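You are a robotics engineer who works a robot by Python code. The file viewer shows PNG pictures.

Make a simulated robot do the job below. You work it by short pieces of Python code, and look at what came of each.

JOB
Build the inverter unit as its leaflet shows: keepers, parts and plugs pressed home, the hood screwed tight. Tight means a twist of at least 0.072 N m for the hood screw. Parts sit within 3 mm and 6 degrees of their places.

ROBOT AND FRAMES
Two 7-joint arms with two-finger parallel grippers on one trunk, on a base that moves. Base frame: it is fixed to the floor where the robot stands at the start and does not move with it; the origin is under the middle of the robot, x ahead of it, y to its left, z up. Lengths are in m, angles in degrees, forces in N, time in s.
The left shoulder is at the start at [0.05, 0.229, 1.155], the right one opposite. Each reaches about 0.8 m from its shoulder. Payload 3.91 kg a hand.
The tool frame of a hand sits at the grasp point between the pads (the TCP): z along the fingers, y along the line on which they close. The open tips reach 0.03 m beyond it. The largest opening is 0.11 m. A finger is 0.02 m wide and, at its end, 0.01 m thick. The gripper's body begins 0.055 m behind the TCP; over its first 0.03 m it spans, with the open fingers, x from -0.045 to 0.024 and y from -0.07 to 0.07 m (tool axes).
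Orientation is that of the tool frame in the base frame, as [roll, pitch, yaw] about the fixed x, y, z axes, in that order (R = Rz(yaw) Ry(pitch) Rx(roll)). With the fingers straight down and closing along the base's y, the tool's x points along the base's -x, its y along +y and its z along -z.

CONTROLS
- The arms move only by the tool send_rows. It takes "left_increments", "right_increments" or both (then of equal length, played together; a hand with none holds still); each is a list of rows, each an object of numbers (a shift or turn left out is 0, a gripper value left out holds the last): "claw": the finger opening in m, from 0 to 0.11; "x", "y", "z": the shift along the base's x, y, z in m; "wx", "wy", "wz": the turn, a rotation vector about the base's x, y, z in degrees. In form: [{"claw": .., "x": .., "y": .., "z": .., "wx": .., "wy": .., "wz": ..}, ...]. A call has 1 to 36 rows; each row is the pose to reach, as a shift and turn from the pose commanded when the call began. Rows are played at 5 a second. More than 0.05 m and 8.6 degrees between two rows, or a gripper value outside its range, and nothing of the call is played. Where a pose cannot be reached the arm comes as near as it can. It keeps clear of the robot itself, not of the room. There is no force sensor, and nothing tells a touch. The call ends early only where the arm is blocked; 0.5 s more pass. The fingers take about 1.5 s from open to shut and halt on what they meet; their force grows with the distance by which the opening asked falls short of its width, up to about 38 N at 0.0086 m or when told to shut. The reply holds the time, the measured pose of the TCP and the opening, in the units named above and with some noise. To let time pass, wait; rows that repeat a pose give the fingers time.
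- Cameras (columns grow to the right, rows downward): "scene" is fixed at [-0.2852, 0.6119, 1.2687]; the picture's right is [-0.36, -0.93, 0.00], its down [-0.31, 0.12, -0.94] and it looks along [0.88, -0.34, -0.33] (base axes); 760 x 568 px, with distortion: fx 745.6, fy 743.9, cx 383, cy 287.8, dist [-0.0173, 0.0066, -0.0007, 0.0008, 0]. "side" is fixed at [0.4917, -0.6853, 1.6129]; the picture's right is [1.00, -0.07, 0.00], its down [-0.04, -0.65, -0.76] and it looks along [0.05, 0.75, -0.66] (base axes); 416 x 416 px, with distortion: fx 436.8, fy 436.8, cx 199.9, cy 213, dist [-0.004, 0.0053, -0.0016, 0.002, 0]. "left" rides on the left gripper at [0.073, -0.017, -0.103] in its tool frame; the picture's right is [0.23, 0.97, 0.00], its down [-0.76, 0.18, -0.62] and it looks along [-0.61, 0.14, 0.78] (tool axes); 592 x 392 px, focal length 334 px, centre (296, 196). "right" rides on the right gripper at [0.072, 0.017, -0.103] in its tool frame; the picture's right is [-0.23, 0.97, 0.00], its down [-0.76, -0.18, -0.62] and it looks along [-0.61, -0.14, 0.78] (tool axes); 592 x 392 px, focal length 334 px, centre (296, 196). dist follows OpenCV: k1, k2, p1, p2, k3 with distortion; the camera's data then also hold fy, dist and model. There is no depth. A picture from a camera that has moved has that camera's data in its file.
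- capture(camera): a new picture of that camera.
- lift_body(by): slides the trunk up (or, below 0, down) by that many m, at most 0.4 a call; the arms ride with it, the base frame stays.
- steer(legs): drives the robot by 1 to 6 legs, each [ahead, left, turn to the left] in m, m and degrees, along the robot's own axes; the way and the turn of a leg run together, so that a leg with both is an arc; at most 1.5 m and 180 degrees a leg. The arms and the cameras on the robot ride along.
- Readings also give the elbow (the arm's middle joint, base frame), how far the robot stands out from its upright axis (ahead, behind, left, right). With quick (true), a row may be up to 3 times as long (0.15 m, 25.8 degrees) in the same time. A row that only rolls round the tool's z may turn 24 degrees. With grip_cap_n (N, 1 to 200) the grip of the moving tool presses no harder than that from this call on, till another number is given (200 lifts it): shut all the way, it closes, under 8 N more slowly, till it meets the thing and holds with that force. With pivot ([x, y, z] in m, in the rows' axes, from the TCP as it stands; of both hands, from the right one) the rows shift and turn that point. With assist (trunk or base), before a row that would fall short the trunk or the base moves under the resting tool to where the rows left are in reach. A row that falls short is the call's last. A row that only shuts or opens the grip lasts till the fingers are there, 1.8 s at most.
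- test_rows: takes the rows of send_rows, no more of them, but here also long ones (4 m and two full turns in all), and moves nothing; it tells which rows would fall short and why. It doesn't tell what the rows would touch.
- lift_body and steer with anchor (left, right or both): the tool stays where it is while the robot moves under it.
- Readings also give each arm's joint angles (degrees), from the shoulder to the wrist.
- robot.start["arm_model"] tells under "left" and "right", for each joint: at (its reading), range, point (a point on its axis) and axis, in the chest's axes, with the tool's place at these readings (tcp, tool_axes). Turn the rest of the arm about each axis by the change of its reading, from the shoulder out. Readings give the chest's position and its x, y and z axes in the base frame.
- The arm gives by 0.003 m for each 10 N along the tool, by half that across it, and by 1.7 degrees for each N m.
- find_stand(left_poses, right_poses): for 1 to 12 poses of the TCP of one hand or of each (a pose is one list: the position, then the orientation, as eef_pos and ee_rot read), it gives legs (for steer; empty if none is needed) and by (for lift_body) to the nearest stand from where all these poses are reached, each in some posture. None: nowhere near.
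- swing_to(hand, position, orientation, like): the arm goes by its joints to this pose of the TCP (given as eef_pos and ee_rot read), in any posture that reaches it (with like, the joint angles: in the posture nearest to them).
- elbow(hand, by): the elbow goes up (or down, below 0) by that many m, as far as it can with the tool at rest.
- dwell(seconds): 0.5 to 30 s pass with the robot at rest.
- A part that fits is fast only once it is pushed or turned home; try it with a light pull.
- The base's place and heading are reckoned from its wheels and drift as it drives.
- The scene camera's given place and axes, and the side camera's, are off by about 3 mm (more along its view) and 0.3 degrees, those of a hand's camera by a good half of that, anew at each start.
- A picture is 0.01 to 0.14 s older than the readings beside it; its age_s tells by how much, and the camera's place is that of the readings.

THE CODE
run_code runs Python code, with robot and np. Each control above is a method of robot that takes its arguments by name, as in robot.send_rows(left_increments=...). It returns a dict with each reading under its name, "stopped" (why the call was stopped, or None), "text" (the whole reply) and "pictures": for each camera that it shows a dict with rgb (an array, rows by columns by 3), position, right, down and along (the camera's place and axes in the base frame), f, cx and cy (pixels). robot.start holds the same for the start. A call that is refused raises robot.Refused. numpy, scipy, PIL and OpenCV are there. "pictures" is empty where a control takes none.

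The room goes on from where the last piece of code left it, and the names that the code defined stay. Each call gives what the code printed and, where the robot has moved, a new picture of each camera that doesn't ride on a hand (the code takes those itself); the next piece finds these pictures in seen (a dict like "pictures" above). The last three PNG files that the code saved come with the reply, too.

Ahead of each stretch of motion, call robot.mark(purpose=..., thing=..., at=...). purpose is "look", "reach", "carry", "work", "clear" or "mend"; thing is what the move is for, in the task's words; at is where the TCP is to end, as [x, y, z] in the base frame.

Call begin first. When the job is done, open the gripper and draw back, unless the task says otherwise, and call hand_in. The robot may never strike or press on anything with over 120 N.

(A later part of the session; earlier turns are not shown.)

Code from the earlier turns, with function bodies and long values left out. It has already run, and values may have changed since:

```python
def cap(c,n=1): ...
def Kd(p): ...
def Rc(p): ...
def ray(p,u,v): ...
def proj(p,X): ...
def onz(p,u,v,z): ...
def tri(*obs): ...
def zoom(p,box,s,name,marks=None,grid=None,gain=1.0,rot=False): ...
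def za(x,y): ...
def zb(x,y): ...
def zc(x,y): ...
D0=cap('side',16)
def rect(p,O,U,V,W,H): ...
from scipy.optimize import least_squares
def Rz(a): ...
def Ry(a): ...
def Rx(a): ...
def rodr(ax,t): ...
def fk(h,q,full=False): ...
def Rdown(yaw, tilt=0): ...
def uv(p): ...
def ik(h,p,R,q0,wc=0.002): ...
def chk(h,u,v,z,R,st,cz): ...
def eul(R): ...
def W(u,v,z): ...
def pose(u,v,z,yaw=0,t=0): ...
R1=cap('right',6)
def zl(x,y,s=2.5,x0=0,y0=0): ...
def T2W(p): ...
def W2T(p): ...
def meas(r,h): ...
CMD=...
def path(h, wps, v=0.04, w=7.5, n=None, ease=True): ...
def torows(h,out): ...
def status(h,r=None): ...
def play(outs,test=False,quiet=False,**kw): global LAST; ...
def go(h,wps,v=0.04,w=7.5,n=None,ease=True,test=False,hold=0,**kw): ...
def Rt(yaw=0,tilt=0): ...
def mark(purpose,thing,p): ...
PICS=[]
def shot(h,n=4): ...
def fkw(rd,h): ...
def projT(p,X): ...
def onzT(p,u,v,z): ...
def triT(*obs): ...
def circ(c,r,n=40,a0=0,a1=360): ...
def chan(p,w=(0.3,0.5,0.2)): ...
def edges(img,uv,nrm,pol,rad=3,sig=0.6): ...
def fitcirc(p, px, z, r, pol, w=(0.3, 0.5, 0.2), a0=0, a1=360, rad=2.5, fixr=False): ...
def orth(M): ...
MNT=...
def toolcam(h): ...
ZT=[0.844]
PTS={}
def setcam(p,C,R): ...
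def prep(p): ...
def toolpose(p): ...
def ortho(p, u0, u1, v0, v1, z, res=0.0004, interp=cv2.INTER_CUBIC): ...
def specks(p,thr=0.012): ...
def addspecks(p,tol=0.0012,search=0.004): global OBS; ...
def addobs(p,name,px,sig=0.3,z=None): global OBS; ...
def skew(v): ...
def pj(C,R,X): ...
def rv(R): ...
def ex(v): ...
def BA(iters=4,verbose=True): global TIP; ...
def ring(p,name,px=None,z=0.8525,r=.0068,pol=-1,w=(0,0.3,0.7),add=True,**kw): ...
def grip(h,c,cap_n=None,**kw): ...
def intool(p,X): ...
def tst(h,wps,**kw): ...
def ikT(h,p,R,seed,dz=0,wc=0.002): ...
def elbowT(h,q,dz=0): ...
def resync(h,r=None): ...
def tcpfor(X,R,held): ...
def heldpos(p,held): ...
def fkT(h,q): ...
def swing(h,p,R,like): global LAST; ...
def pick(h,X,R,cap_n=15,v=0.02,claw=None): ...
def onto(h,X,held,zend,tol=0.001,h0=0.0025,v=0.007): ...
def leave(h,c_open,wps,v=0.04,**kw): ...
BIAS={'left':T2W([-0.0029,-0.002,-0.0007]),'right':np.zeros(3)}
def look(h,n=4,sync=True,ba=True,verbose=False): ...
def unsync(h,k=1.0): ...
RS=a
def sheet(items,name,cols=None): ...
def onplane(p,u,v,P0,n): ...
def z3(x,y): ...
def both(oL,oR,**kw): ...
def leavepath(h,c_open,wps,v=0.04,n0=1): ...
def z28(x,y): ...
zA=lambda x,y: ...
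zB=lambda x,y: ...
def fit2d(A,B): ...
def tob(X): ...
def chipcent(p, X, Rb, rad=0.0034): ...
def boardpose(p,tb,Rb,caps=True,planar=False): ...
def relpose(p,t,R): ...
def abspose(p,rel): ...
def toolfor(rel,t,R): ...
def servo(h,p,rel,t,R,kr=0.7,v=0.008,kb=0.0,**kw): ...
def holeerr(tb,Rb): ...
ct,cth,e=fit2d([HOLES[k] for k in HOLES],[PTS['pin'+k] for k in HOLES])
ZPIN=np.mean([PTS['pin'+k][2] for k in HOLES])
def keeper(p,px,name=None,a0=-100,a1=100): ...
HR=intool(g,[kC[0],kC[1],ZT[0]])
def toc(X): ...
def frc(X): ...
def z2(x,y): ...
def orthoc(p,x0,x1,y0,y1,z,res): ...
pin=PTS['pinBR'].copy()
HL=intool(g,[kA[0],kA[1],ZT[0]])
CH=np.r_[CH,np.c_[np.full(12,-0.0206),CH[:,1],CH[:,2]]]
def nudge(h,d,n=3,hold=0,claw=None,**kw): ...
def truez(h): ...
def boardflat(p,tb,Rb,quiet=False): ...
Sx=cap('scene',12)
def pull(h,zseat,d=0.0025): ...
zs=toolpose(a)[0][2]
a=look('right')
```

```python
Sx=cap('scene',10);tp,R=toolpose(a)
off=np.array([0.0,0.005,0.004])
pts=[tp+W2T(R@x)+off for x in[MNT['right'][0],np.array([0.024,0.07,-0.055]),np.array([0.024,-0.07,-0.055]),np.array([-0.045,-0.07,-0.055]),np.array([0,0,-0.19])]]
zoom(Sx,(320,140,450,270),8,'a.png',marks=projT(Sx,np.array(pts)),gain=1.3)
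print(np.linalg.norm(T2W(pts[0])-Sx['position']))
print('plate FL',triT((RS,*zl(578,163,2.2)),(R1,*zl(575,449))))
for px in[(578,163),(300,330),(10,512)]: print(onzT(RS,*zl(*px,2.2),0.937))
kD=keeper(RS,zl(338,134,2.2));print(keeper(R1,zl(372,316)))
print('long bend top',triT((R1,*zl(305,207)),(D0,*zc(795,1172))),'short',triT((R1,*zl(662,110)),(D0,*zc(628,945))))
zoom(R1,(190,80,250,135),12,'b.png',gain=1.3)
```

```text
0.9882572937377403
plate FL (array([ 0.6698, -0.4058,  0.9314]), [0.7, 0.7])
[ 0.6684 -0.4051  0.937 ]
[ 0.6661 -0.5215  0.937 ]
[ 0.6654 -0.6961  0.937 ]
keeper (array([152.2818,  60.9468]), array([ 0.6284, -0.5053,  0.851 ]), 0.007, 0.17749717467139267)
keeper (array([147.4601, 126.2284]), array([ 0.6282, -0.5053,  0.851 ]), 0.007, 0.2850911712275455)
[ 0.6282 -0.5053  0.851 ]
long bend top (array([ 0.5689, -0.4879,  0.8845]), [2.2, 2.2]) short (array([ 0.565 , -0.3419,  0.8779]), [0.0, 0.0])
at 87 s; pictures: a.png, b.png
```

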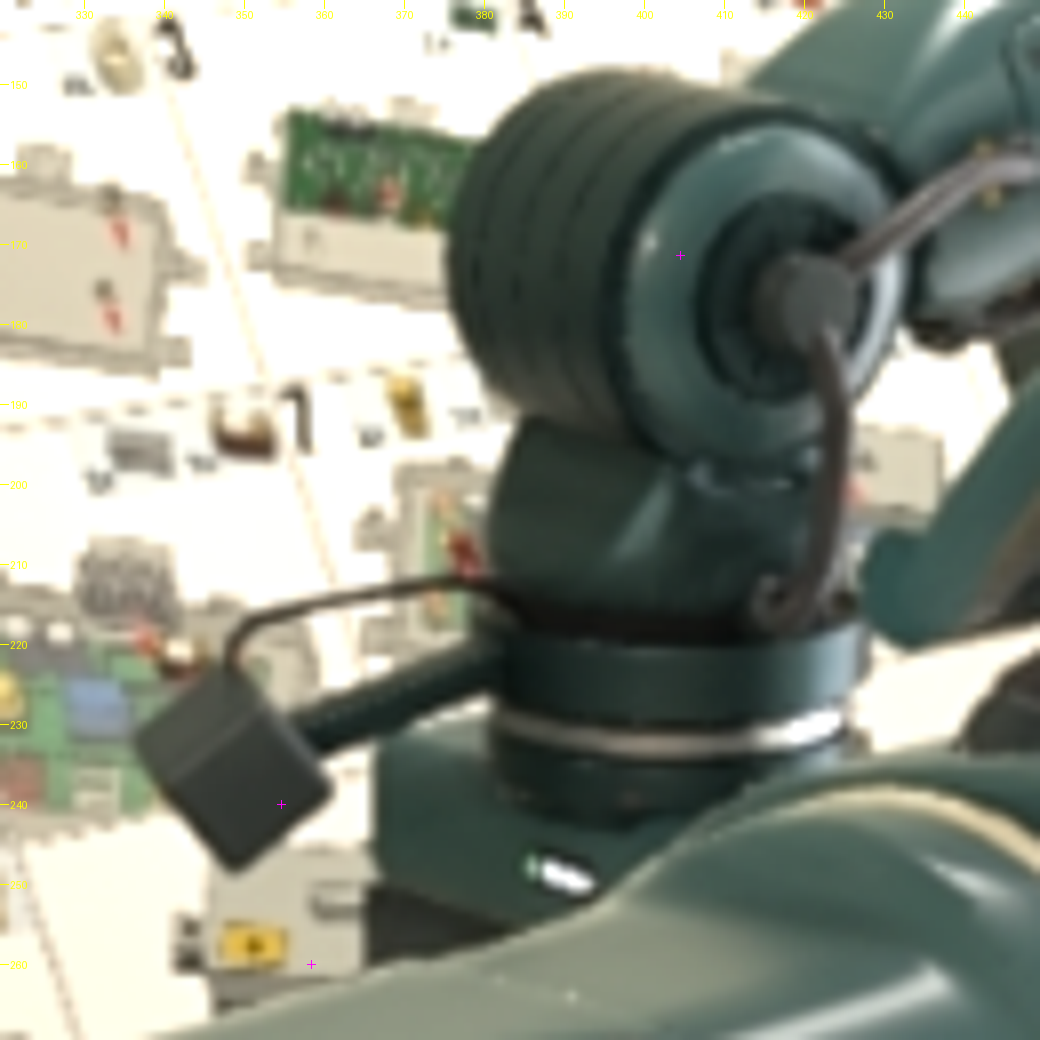

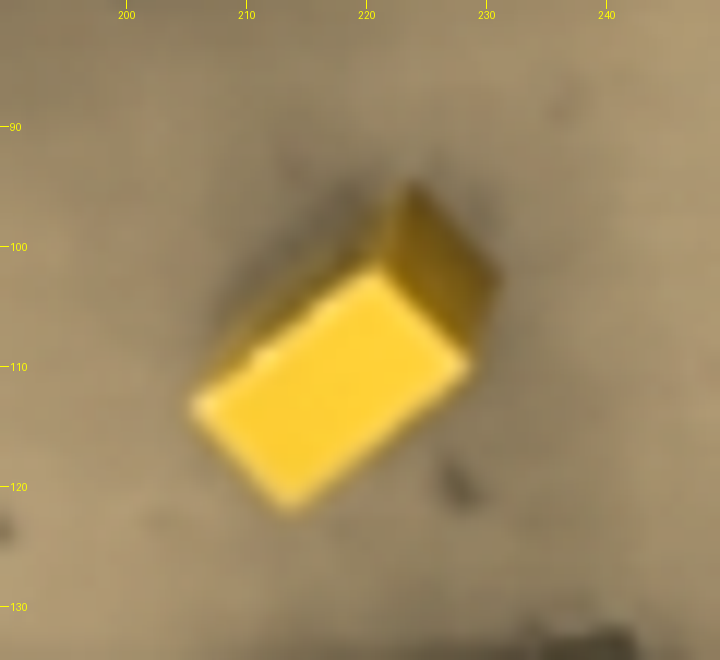

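```python
unsync('right');unsync('left');c=W2T(CMD['right'][0]);cl=W2T(CMD['left'][0])
pin=PTS['pinFL'].copy();pin[2]=ZPIN;Rp=Rt(-90);t=tcpfor(pin+[0,0,0.022],Rp,HL)
oR=path('right',[([c[0]+0.001,c[1],0.92],None,None),([0.645,-0.17,0.985],Rt(-125),0.028),([0.627,-0.40,0.995],Rt(-172),None),([kD[0]-0.002,kD[1]+0.004,0.97],Rt(-180),None),([kD[0]-0.001,kD[1],0.93],Rt(-180),None)],v=0.042)
oL=path('left',[([cl[0],cl[1],0.905],None,None),([0.575,0.26,0.935],Rt(-45),None),(t,Rp,None)],v=0.03)
oL=[(CMD['left'][0],CMD['left'][1],CMD['left'][2])]*2+oL
n=max(len(oL),len(oR));r=robot.test_rows(right_increments=torows('right',oR+[oR[-1]]*(n-len(oR))),left_increments=torows('left',oL+[oL[-1]]*(n-len(oL))));print(r['text'],n);assert 'every row' in r['text']
mark('carry','keeper onto the front left pin',[t[0],t[1],0.89])
both(oL,oR)
ar=look('right');a=look('left')
zoom(ar,(0,0,592,300),2,'a.png',gain=1.3,marks=projT(ar,kD))
zoom(a,(255,80,335,170),6,'b.png',marks=np.r_[projT(a,pin),projT(a,heldpos(a,HL)+[0,0,0.012])],gain=1.2)
zoom(a,(0,0,592,300),2,'c.png')
```

```text
every row is in reach 18
left t=90.8 meas(T)=[0.584  0.1451 0.9221] cmd(T)=[0.5859 0.1448 0.9221] err_mm=[-1.8  0.3  0. ] rot_err=[ 0.  -0.1  0.1] grip=0.0125 q=[86.6, 49.5, -79.7, 131.5, 93.4, -97.1, -8.3] chestz=1.0815
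right t=90.8 meas(T)=[ 0.627  -0.5059  0.9298] cmd(T)=[ 0.6274 -0.5053  0.93  ] err_mm=[-0.5 -0.6 -0.2] rot_err=[-0.2 -0.   0.1] grip=0.0276 q=[128.8, 89.3, -122.3, 102.4, -88.4, 96.3, 13.3] chestz=1.0815
pic 47 right specks (20, 3, array([0., 0.])) tool(T) [ 0.6271 -0.5063  0.9297] -cmd [-0.4 -1.  -0.3] bias [-0.4 -1.  -0.3] rot-cmd [-0.19 -0.    0.05] ZT 0.8390
pic 48 left specks (54, 31, array([-1.6, -0.3])) tool(T) [0.5837 0.1451 0.9224] -cmd [-2.2  0.3  0.3] bias [-2.2  0.3  0.3] rot-cmd [-0.09 -0.04  0.05] ZT 0.8390
at 91 s; pictures: scene, side, a.png, b.png, c.png
```

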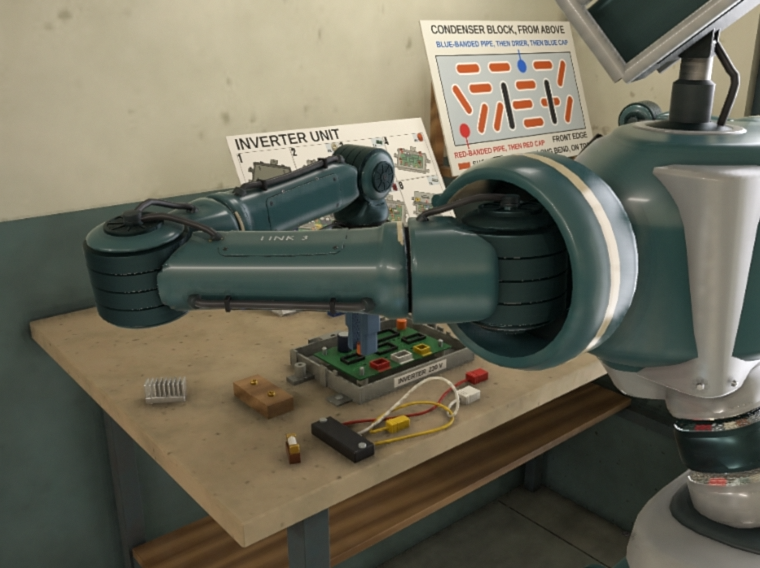

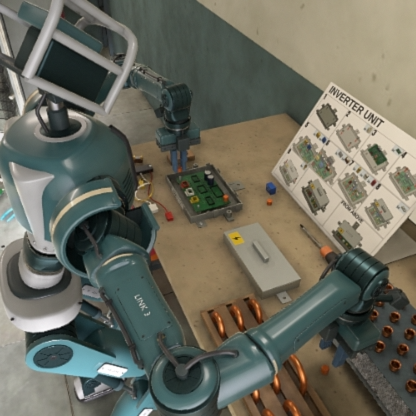

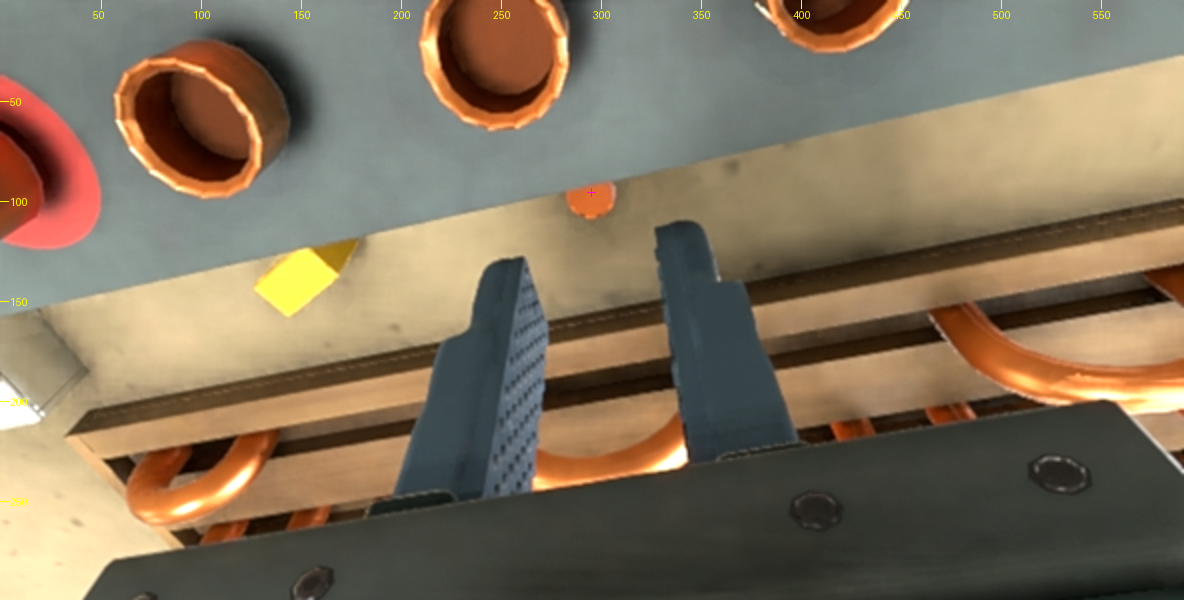

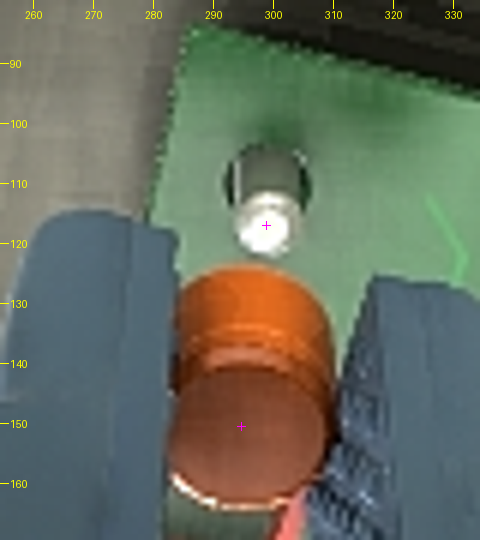

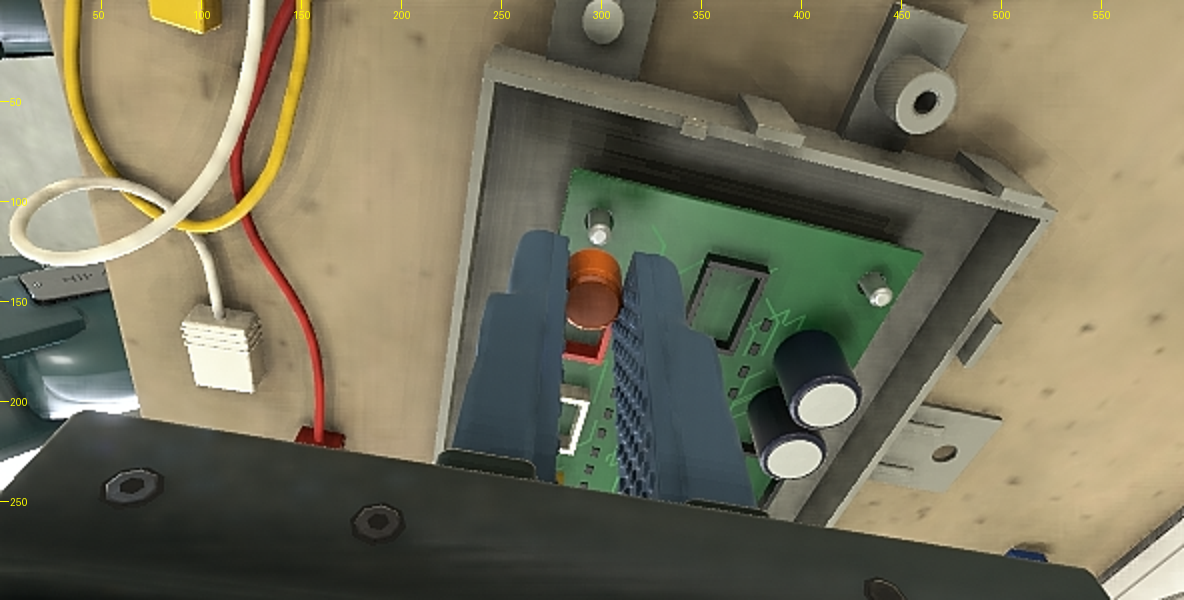

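```python
def align(h,X,held,tol=0.0009,h0=0.0025,kb=0.7):
    X=np.array(X,float);unsync(h,kb);a=[p for p in PICS if p['h']==h][-1]
    for k in range(3):
        go(h,[(tcpfor(X+[0,0,h0],toolpose(a)[1],held),None,None)],v=0.01,quiet=True)
        a=look(h); d=heldpos(a,held)-X; print('off mm',(d*1000).round(2))
        if np.hypot(*d[:2])<tol: return a
        if np.hypot(*d[:2])<0.0016: return a
        h0*=0.6
    raise Exception('not aligned')
def presshome(h,a,X,held,zseat,over=0.0085,v=0.004):
    # sideways error is taken out in the first millimetre
    R=toolpose(a)[1];c=W2T(CMD[h][0]);t=tcpfor([X[0],X[1],zseat-over],R,held)
    o=[(T2W([t[0],t[1],c[2]-0.001]),CMD[h][1],CMD[h][2])]
    cs=CMD[h];CMD[h]=list(o[0]);o+=path(h,[(t,None,None)],v=v);CMD[h]=cs
    b0=BIAS[h].copy();play({h:o});a=look(h);print('seat: bottom',heldpos(a,held),'load mm',(W2T(BIAS[h]-b0)*1000).round(1));return a,b0[2]
addobs(a,'pinFL',(298.7,117.4));addobs(a,'pinBL',z2(880,296),0.5)
a=align('left',pin,HL)
mark('work','press the keeper home',[pin[0],pin[1],0.891])
a,b0=presshome('left',a,pin,HL,0.8572)
p1=a;boardflat(a,np.array([ct[0],ct[1],0.857]),Rz(cth))
assert heldpos(a,HL)[2]<0.8582
a=pull('left',toolpose(a)[0][2],0.0025-b0)
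sheet([(p,(255,100,335,180),5,dict(marks=projT(p,heldpos(p,HL)+[0,0,0.012]),gain=1.3)) for p in(p1,a)],'a.png')
```

```text
pic 49 left specks (40, 31, array([-0.3, -0.7])) tool(T) [0.5869 0.1448 0.904 ] -cmd [ 1.  -0.1  1.4] bias [0.4 0.  1.5] rot-cmd [-0.15 -0.03  0.1 ] ZT 0.8389
off mm [ 1.03 -0.09  3.92]
left t=93.5 meas(T)=[0.5854 0.145  0.8922] cmd(T)=[0.5859 0.1448 0.8828] err_mm=[-0.5  0.2  9.4] rot_err=[-0.4 -0.7  0.2] grip=0.0125 q=[83.7, 50.3, -83.4, 131.7, 87.5, -93.4, -9.0] chestz=1.0823
pic 50 left specks (32, 18, array([-1.7,  0.5])) tool(T) [0.5854 0.1453 0.8919] -cmd [-0.4  0.5  9.1] bias [-0.1  0.5 10.7] rot-cmd [-0.37 -0.69  0.21] ZT 0.8389
seat: bottom [0.5856 0.1448 0.8578] load mm [-0.4  0.5  9.1]
board n 4 rms 0.19 [0.6251 0.0752 0.8568] -0.67
left t=94.4 meas(T)=[0.5856 0.145  0.8922] cmd(T)=[0.5854 0.1453 0.9036] err_mm=[  0.2  -0.3 -11.4] rot_err=[-0.5 -0.3  0.2] grip=0.0125 q=[83.8, 50.2, -83.3, 131.7, 88.1, -93.7, -9.0] chestz=1.0821
pic 51 left specks (33, 28, array([-0.5,  0.2])) tool(T) [0.586  0.1453 0.8919] -cmd [  0.5   0.  -11.7] bias [ 0.5  0.5 -1. ] rot-cmd [-0.44 -0.31  0.2 ] ZT 0.8389
rose mm -0.02 of 0.9878303893820028
at 94 s; pictures: scene, side, a.png
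```

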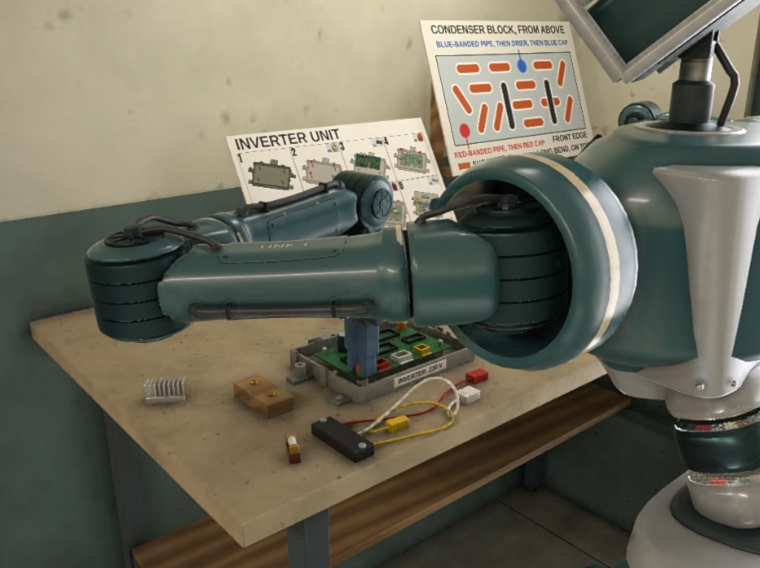

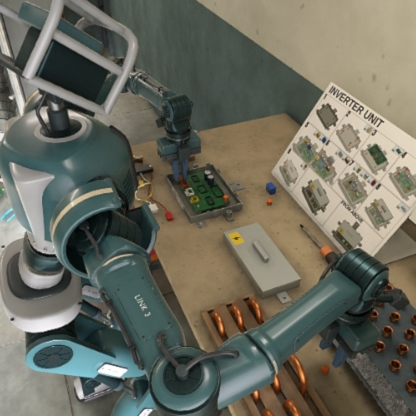

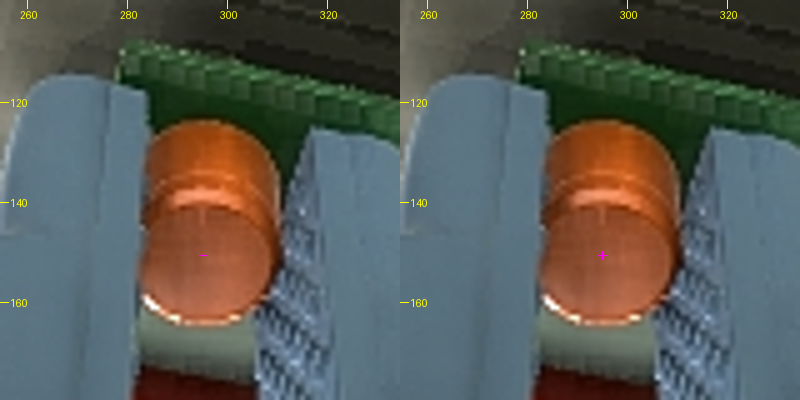

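```python
kB=keeper(PICS[40],z2(1008,247));print(keeper(PICS[10],z2(46,321)))
kD2=keeper(ar,z2(591,195));kD=(kD+kD2)/2
unsync('left');unsync('right',0.7);c=W2T(CMD['left'][0])
mark('reach','keepers',[kB[0],kB[1],0.8735])
oL=leavepath('left',0.021,[([c[0],c[1],0.925],None,None),([0.68,0.06,0.945],None,0.028),([kB[0],kB[1],0.91],Rt(-90),None)])
oR=path('right',[([kD[0],kD[1],ZT[0]+0.0345],Rt(-180),None)],v=0.008)
both(oL,oR)
g=look('right');assert np.abs(BIAS['right']).max()<0.003
a=look('left');kB=keeper(a,projT(a,kB)[0]);aB=a
unsync('left',0.7)
oL=path('left',[([kB[0],kB[1],ZT[0]+0.0345],Rt(-90),None)],v=0.014)
oL.append((oL[-1][0],oL[-1][1],0.0));oR=[(CMD['right'][0],CMD['right'][1],CMD['right'][2])]*(len(oL)-1)+[(CMD['right'][0],CMD['right'][1],0.0)]
both(oL,oR,grip_cap_n=38)
g=look('right');HR=intool(g,[kD[0],kD[1],ZT[0]]);print(HR);HR[1]=0
g=look('left');HL=intool(g,[kB[0],kB[1],ZT[0]]);print(HL);HL[1]=-0.0002
zoom(aB,(0,0,592,300),2,'a.png')
zoom(g,(255,100,335,180),5,'b.png',marks=projT(g,heldpos(g,HL)+[0,0,0.012]),gain=1.3)
```

```text
keeper (array([504.6961, 124.6896]), array([ 0.7792, -0.0313,  0.8509]), 0.007, 0.09158580469517741)
keeper (array([ 21.3993, 162.4354]), array([ 0.7794, -0.0314,  0.8509]), 0.007, 0.13129937333998082)
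[ 0.7794 -0.0314  0.8509]
keeper (array([295.2064,  96.6417]), array([ 0.628 , -0.5051,  0.8509]), 0.007, 0.17889939978699093)
left t=96.9 meas(T)=[ 0.7777 -0.0317  0.9128] cmd(T)=[ 0.7792 -0.0313  0.91  ] err_mm=[-1.5 -0.5  2.8] rot_err=[-0.   0.2  0.1] grip=0.028 q=[89.6, 4.7, -84.9, 65.8, 87.7, -94.5, -29.2] chestz=1.079
right t=96.9 meas(T)=[ 0.6285 -0.5045  0.8724] cmd(T)=[ 0.6282 -0.5052  0.8734] err_mm=[ 0.3  0.7 -1. ] rot_err=[-0.2 -0.1  0.1] grip=0.0276 q=[122.2, 89.3, -125.6, 102.7, -90.6, 86.5, 13.5] chestz=1.079
pic 52 right specks (0, 0, array([0., 0.])) tool(T) [ 0.6299 -0.5042  0.8729] -cmd [ 1.7  1.  -0.5] bias [ 1.6  0.7 -0.6] rot-cmd [-0.21 -0.01  0.11] ZT 0.8389
pic 53 left specks (44, 25, array([0.5, 0.7])) tool(T) [ 0.7795 -0.0309  0.912 ] -cmd [0.3 0.3 2. ] bias [0.3 0.3 2. ] rot-cmd [0.03 0.19 0.14] ZT 0.8389
keeper (array([295.3168, 111.806 ]), array([ 0.7793, -0.0311,  0.8509]), 0.007, 0.1250280699640301)
left t=98.7 meas(T)=[ 0.7803 -0.0321  0.873 ] cmd(T)=[ 0.7793 -0.0311  0.8734] err_mm=[ 1.  -0.9 -0.4] rot_err=[-0.1  0.1  0.1] grip=0.013 q=[85.7, 4.9, -86.4, 65.9, 84.9, -91.1, -29.3] chestz=1.079
right t=98.7 meas(T)=[ 0.6286 -0.5046  0.8724] cmd(T)=[ 0.6299 -0.5042  0.8729] err_mm=[-1.3 -0.4 -0.5] rot_err=[-0.2 -0.1  0.1] grip=0.0127 q=[122.2, 89.3, -125.6, 102.7, -90.6, 86.5, 13.5] chestz=1.079
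pic 54 right specks (0, 0, array([0., 0.])) tool(T) [ 0.6299 -0.5043  0.8729] -cmd [ 0.1 -0.1  0. ] bias [ 1.6  0.6 -0.6] rot-cmd [-0.21 -0.02  0.1 ] ZT 0.8389
[-0.0018  0.0008  0.034 ]
pic 55 left specks (28, 14, array([0.4, 0.2])) tool(T) [ 0.7801 -0.031   0.8728] -cmd [ 0.8  0.1 -0.7] bias [ 0.9  0.2 -0.1] rot-cmd [-0.09  0.06  0.12] ZT 0.8390
[-0.     -0.0007  0.0338]
at 99 s; pictures: scene, side, a.png, b.png
```

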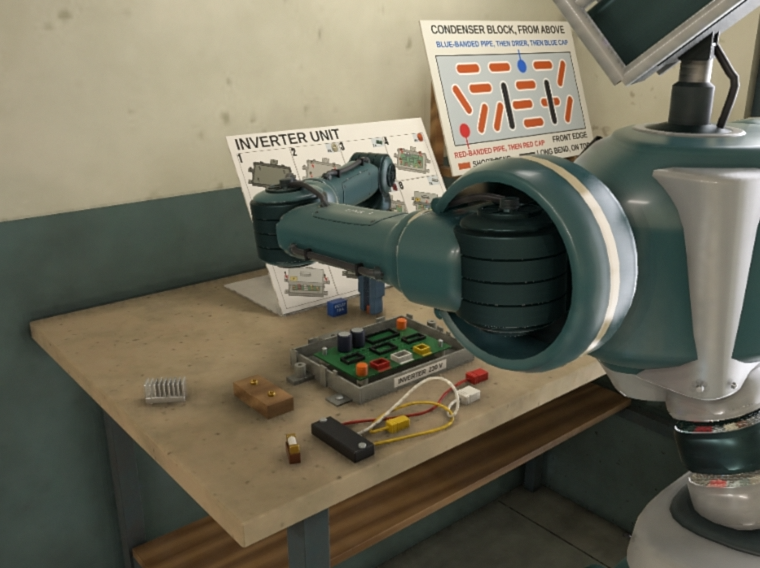

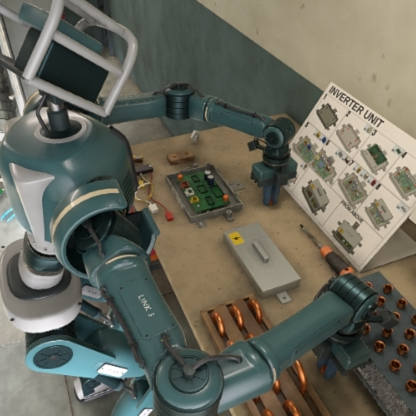

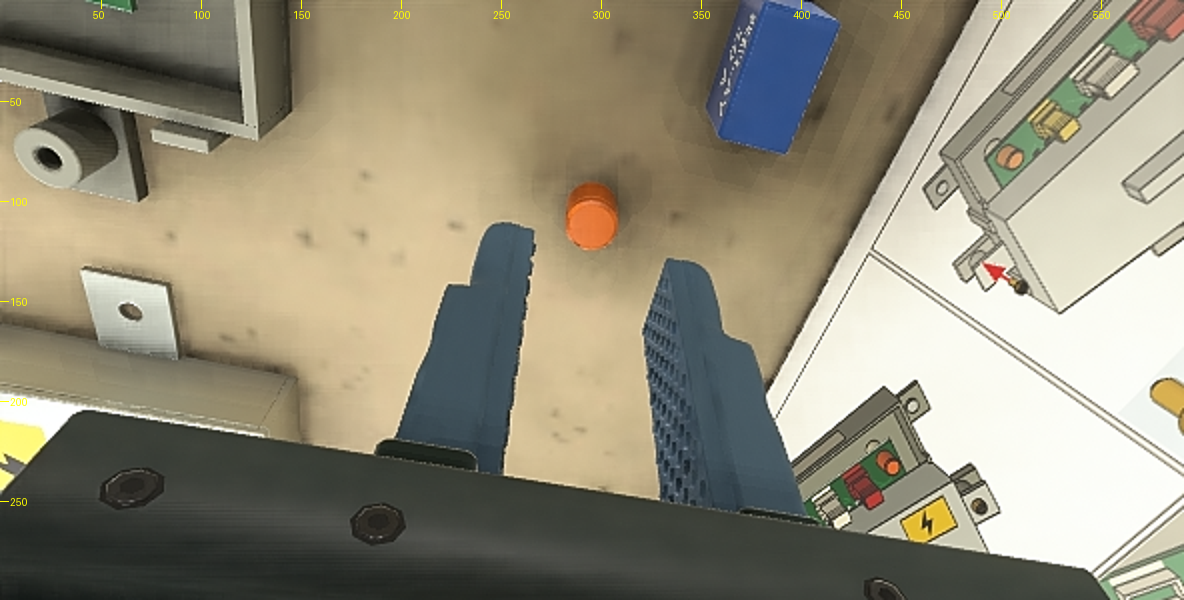

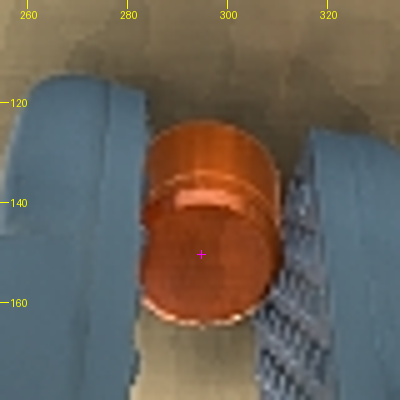

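```python
unsync('right');unsync('left');c=W2T(CMD['right'][0]);cl=W2T(CMD['left'][0])
pin=PTS['pinBL'].copy();pin[2]=ZPIN;Rp=Rt(-90);t=tcpfor(pin+[0,0,0.022],Rp,HL)
oR=path('right',[([c[0]-0.002,c[1],0.92],None,None),([0.618,-0.44,0.965],None,None),([0.60,-0.22,0.96],None,None)],v=0.035)
oL=path('left',[([cl[0],cl[1],0.91],None,None),([0.72,0.06,0.94],None,None),([t[0]+0.004,t[1]-0.008,0.935],None,None),(t,Rp,None)],v=0.03)
mark('carry','keeper onto the back left pin',[t[0],t[1],0.89])
both(oL,oR)
ar=look('right');a=look('left')
zoom(ar,(0,0,592,300),2,'a.png',gain=1.1,marks=projT(ar,heldpos(ar,HR)+[0,0,0.012]))
zoom(a,(255,80,335,170),6,'b.png',marks=np.r_[projT(a,pin),projT(a,heldpos(a,HL)+[0,0,0.012])],gain=1.2)
```

```text
left t=101.7 meas(T)=[0.6642 0.1443 0.9206] cmd(T)=[0.6662 0.1439 0.9218] err_mm=[-2.   0.4 -1.2] rot_err=[-0.1  0.1  0.1] grip=0.013 q=[88.0, 44.1, -81.5, 113.5, 91.6, -97.0, -20.8] chestz=1.0802
right t=101.7 meas(T)=[ 0.5996 -0.2195  0.9615] cmd(T)=[ 0.6  -0.22  0.96] err_mm=[-0.4  0.5  1.5] rot_err=[-0.2 -0.1  0.1] grip=0.0127 q=[123.6, 55.5, -112.4, 128.4, -71.9, 83.6, 68.5] chestz=1.0802
pic 56 right specks (61, 35, array([-0.3,  0.2])) tool(T) [ 0.5999 -0.2192  0.9614] -cmd [-0.1  0.8  1.4] bias [-0.1  0.8  1.4] rot-cmd [-0.17 -0.05  0.06] ZT 0.8390
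pic 57 left specks (50, 43, array([ 0.4, -0.4])) tool(T) [0.6653 0.1445 0.9213] -cmd [-0.9  0.6 -0.5] bias [-0.9  0.6 -0.5] rot-cmd [-0.09  0.07  0.11] ZT 0.8390
at 102 s; pictures: scene, side, a.png, b.png
```

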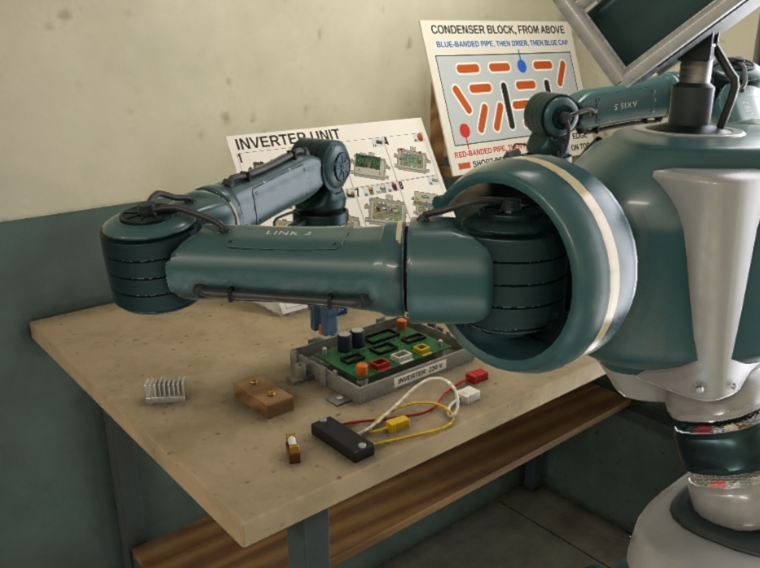

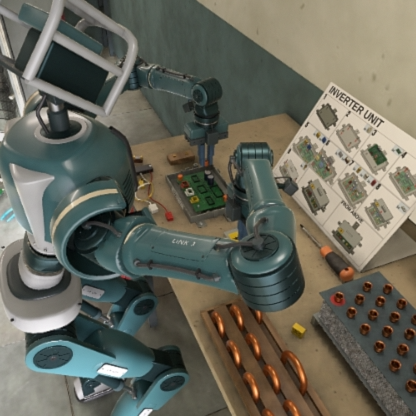

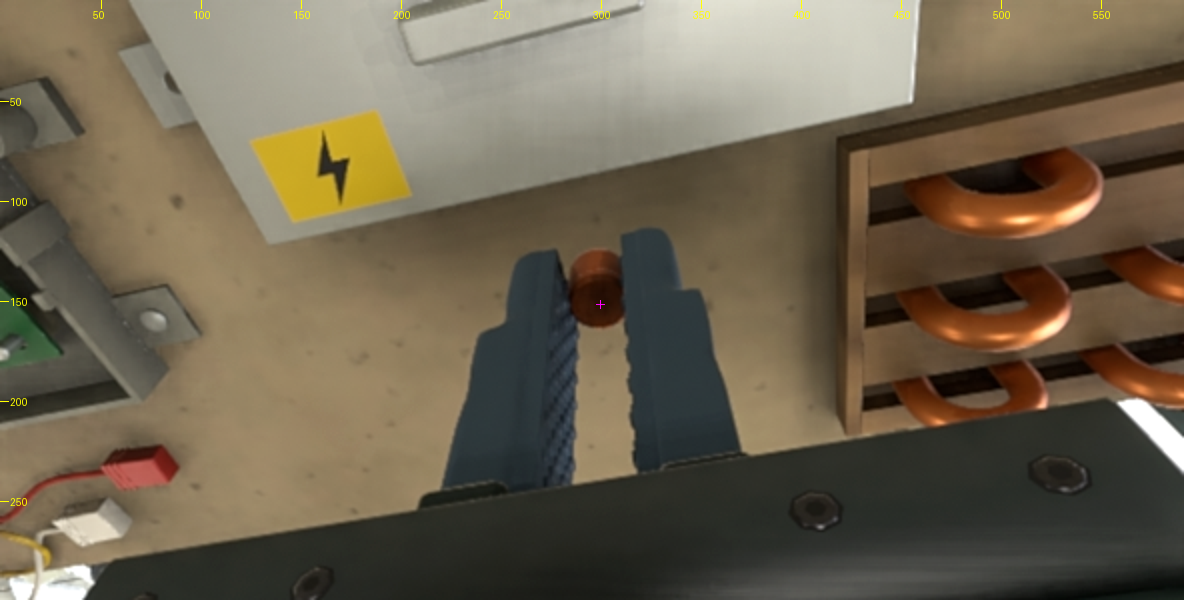

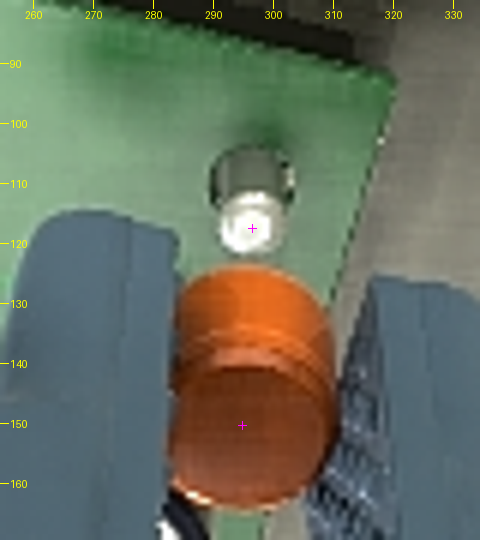

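```python
addobs(a,'pinBL',(296.2,117.4))
def seat(h,X,held,zseat,what,h0=0.0025,over=0.0085,zok=0.001,dpull=0.0022):
    a=align(h,X,held,h0=h0)
    mark('work','press the '+what+' home',tcpfor([X[0],X[1],zseat],toolpose(a)[1],held))
    a,b0=presshome(h,a,X,held,zseat,over);p1=a
    assert heldpos(a,held)[2]<zseat+zok,'not home'
    a=pull(h,toolpose(a)[0][2],dpull);return p1,a
p1,a=seat('left',pin,HL,0.8572,'keeper')
sheet([(p,(255,100,335,180),4,dict(marks=projT(p,heldpos(p,HL)+[0,0,0.012]),gain=1.3)) for p in(p1,a)],'a.png')
sheet([(aB,(340,0,440,90),7,dict(gain=1.6)),(PICS[10],(40,165,140,225),7,dict(gain=1.3))],'b.png')
```

```text
pic 58 left specks (37, 32, array([-1. ,  0.1])) tool(T) [0.6665 0.1441 0.9021] -cmd [ 0.2  0.2 -0.2] bias [-0.   0.3 -0.3] rot-cmd [-0.1   0.15  0.11] ZT 0.8389
off mm [0.17 0.16 2.31]
left t=104.1 meas(T)=[0.6656 0.1447 0.8907] cmd(T)=[0.6663 0.144  0.8825] err_mm=[-0.7  0.7  8.2] rot_err=[ 0. -0.  0.] grip=0.013 q=[84.5, 44.4, -83.2, 113.6, 87.6, -94.1, -21.4] chestz=1.0803
pic 59 left specks (32, 30, array([ 0.2, -1.1])) tool(T) [0.666  0.1446 0.8915] -cmd [-0.3  0.6  9. ] bias [-0.3  1.   8.7] rot-cmd [-0.15 -0.06  0.03] ZT 0.8389
seat: bottom [0.6659 0.1445 0.8577] load mm [-0.3  0.6  9. ]
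left t=105.0 meas(T)=[0.6658 0.1446 0.8907] cmd(T)=[0.666  0.1446 0.9024] err_mm=[ -0.3   0.  -11.7] rot_err=[-0.   0.2  0.1] grip=0.013 q=[84.6, 44.2, -83.1, 113.5, 87.9, -94.5, -21.1] chestz=1.079
pic 60 left specks (31, 30, array([-0.3, -0.9])) tool(T) [0.6662 0.1444 0.8915] -cmd [  0.2  -0.1 -10.9] bias [-0.2  0.8 -2.2] rot-cmd [0.01 0.26 0.13] ZT 0.8389
rose mm -0.01 of 2.2
at 105 s; pictures: scene, side, a.png, b.png
```

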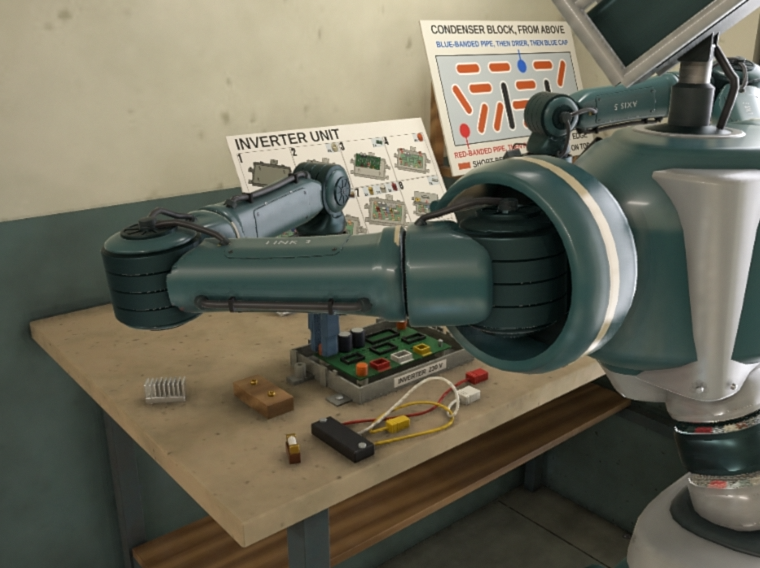

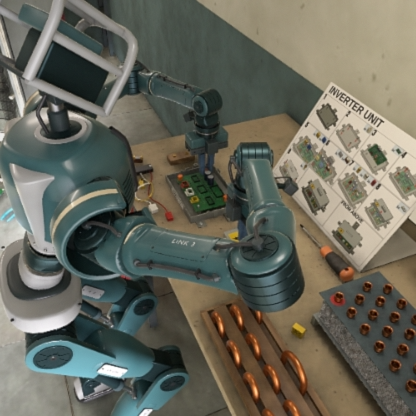

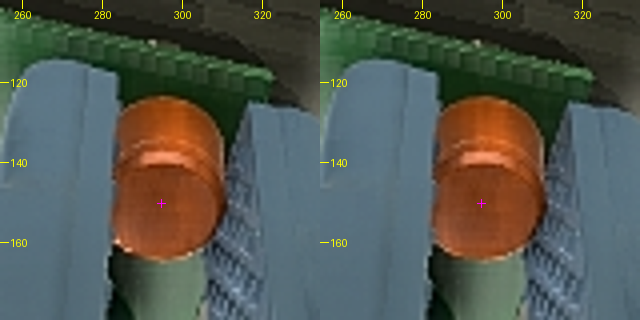

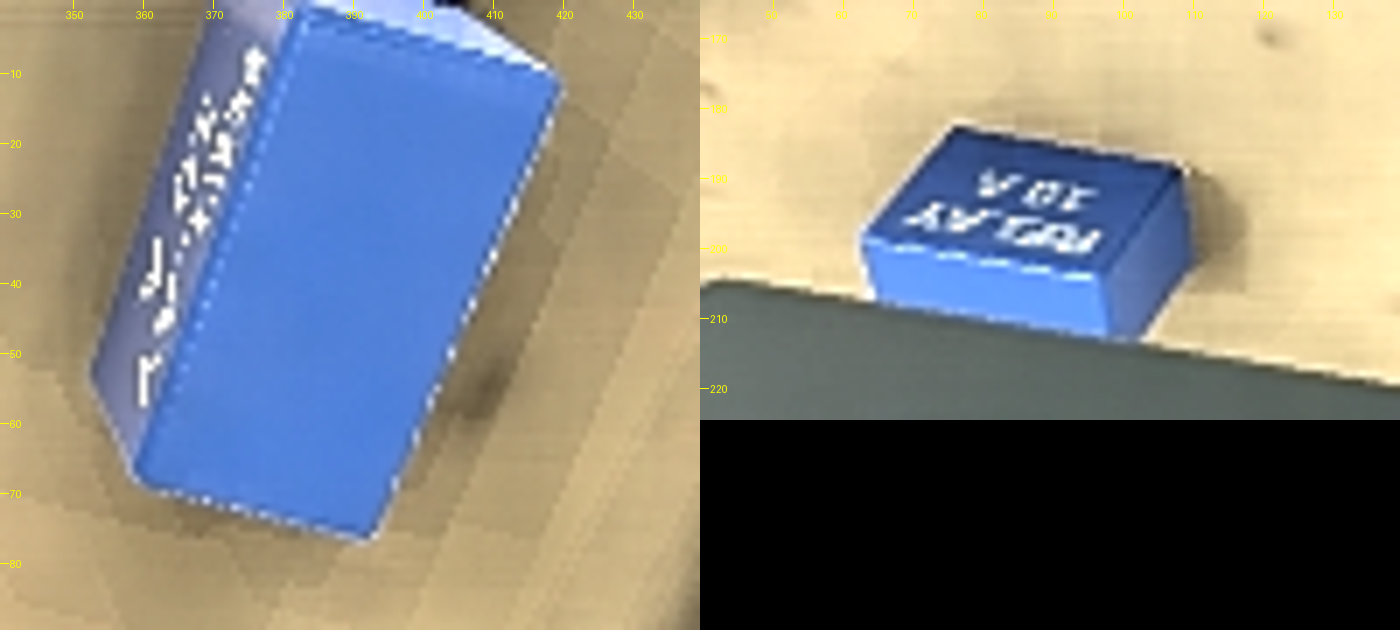

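```python
print(triT((aB,358.5,68.3),(PICS[10],62.5,198.5)),triT((aB,382.5,1.5),(PICS[10],96.7,204)),triT((aB,352,53),(PICS[10],76,182.3)))
def rectfrom(p,cs,z):
    Q=np.array([onzT(p,*c,z) for c in cs]);e1=(Q[1]-Q[0]+Q[2]-Q[3])/2;e2=(Q[3]-Q[0]+Q[2]-Q[1])/2
    print('centre',Q.mean(0),'e1 %.1f mm %.1f deg, e2 %.1f mm %.1f deg'%(np.linalg.norm(e1)*1000,np.degrees(np.arctan2(e1[1],e1[0])),np.linalg.norm(e2)*1000,np.degrees(np.arctan2(e2[1],e2[0]))));return Q
rectfrom(aB,[(382.5,1.5),(419.8,11.7),(392.5,77.2),(358.5,68.3)],0.861)
sheet([(PICS[47],(120,110,190,165),9),(RS,(205,0,250,25),12,dict(gain=1.3))],'a.png')
rectfrom(R1,[(220.7,101.5),(229,110),(213.5,122.2),(205.3,113.5)],0.859);print(onzT(R1,224,94.3,ZT[0]),onzT(R1,231.7,102.7,ZT[0]))
```

```text
(array([0.8013, 0.0008, 0.8616]), [0.1, 0.1]) (array([0.8017, 0.0278, 0.8611]), [0.1, 0.1]) (array([0.801 , 0.0009, 0.8393]), [0.1, 0.1])
centre [0.8098 0.0141 0.861 ] e1 16.5 mm -0.2 deg, e2 27.4 mm -90.3 deg
centre [ 0.6264 -0.416   0.859 ] e1 12.8 mm 24.1 deg, e2 24.1 mm -66.2 deg
[ 0.6158 -0.4075  0.8389] [ 0.6272 -0.4023  0.8389]
at 105 s; pictures: a.png
```

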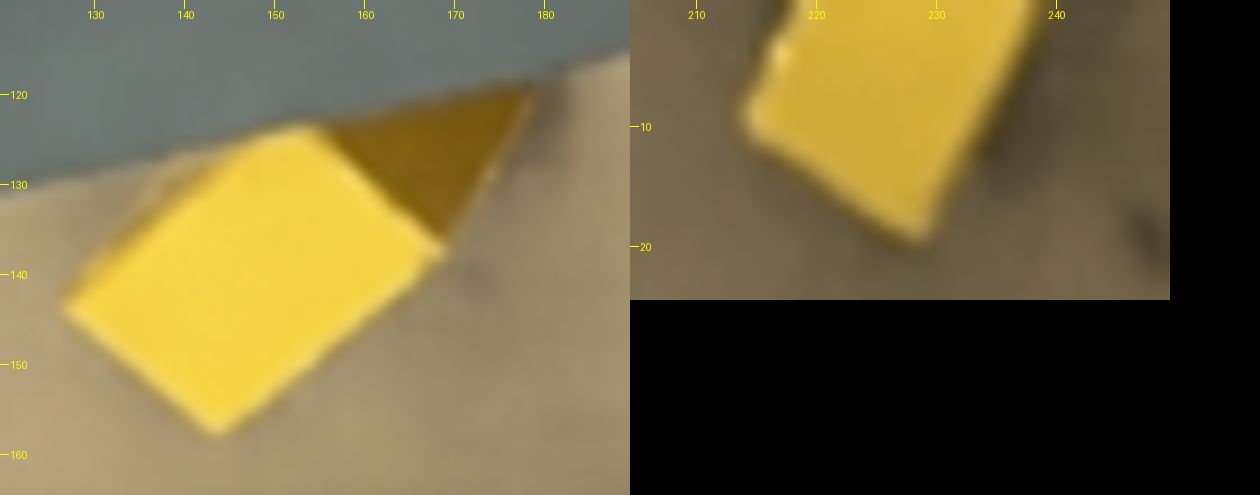

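```python
HR=np.array([-0.0008,0,0.034])
unsync('right');unsync('left');c=W2T(CMD['left'][0])
pin=PTS['pinFR'].copy();pin[2]=ZPIN;Rp=Rt(-180);t=tcpfor(pin+[0,0,0.022],Rp,HR)
oL=leavepath('left',0.021,[([c[0],c[1],0.928],None,None),([0.75,0.09,0.95],None,0.032),([0.8095,0.0145,0.925],Rt(-90.2),None)],v=0.035)
oR=[(CMD['right'][0],CMD['right'][1],CMD['right'][2])]*3+path('right',[([0.59,-0.08,0.945],None,None),(t,Rp,None)],v=0.035)
n=max(len(oL),len(oR));r=robot.test_rows(right_increments=torows('right',oR+[oR[-1]]*(n-len(oR))),left_increments=torows('left',oL+[oL[-1]]*(n-len(oL))));print(r['text'],n);assert 'every row' in r['text']
mark('carry','keeper onto the front right pin',[t[0],t[1],0.89])
both(oL,oR)
aR=look('left');a=look('right')
zoom(aR,(0,0,592,392),2,'a.png')
zoom(a,(255,80,335,170),6,'b.png',marks=np.r_[projT(a,pin),projT(a,heldpos(a,HR)+[0,0,0.012]),projT(a,heldpos(a,HR)+[0.007,0,0])],gain=1.5)
```

```text
every row is in reach 12
left t=108.2 meas(T)=[0.8083 0.0131 0.9263] cmd(T)=[0.8095 0.0145 0.925 ] err_mm=[-1.2 -1.4  1.3] rot_err=[-0.1  0.1 -0. ] grip=0.032 q=[91.0, 8.7, -84.2, 62.4, 88.2, -95.7, -36.8] chestz=1.0812
right t=108.2 meas(T)=[0.5871 0.0096 0.9223] cmd(T)=[0.5857 0.0083 0.922 ] err_mm=[1.4 1.2 0.3] rot_err=[-0.2 -0.   0.1] grip=0.0127 q=[114.7, 9.4, -106.5, 110.5, -70.4, 71.2, 94.4] chestz=1.0812
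pic 61 left specks (43, 31, array([-0.3, -0.2])) tool(T) [0.8089 0.0134 0.9263] -cmd [-0.6 -1.1  1.3] bias [-0.6 -1.1  1.3] rot-cmd [-0.11  0.12  0.04] ZT 0.8388
pic 62 right specks (39, 25, array([-0.4, -0.2])) tool(T) [0.5882 0.01   0.9224] -cmd [2.4 1.7 0.3] bias [2.4 1.7 0.3] rot-cmd [-0.14  0.02  0.14] ZT 0.8388
at 108 s; pictures: scene, side, a.png, b.png
```

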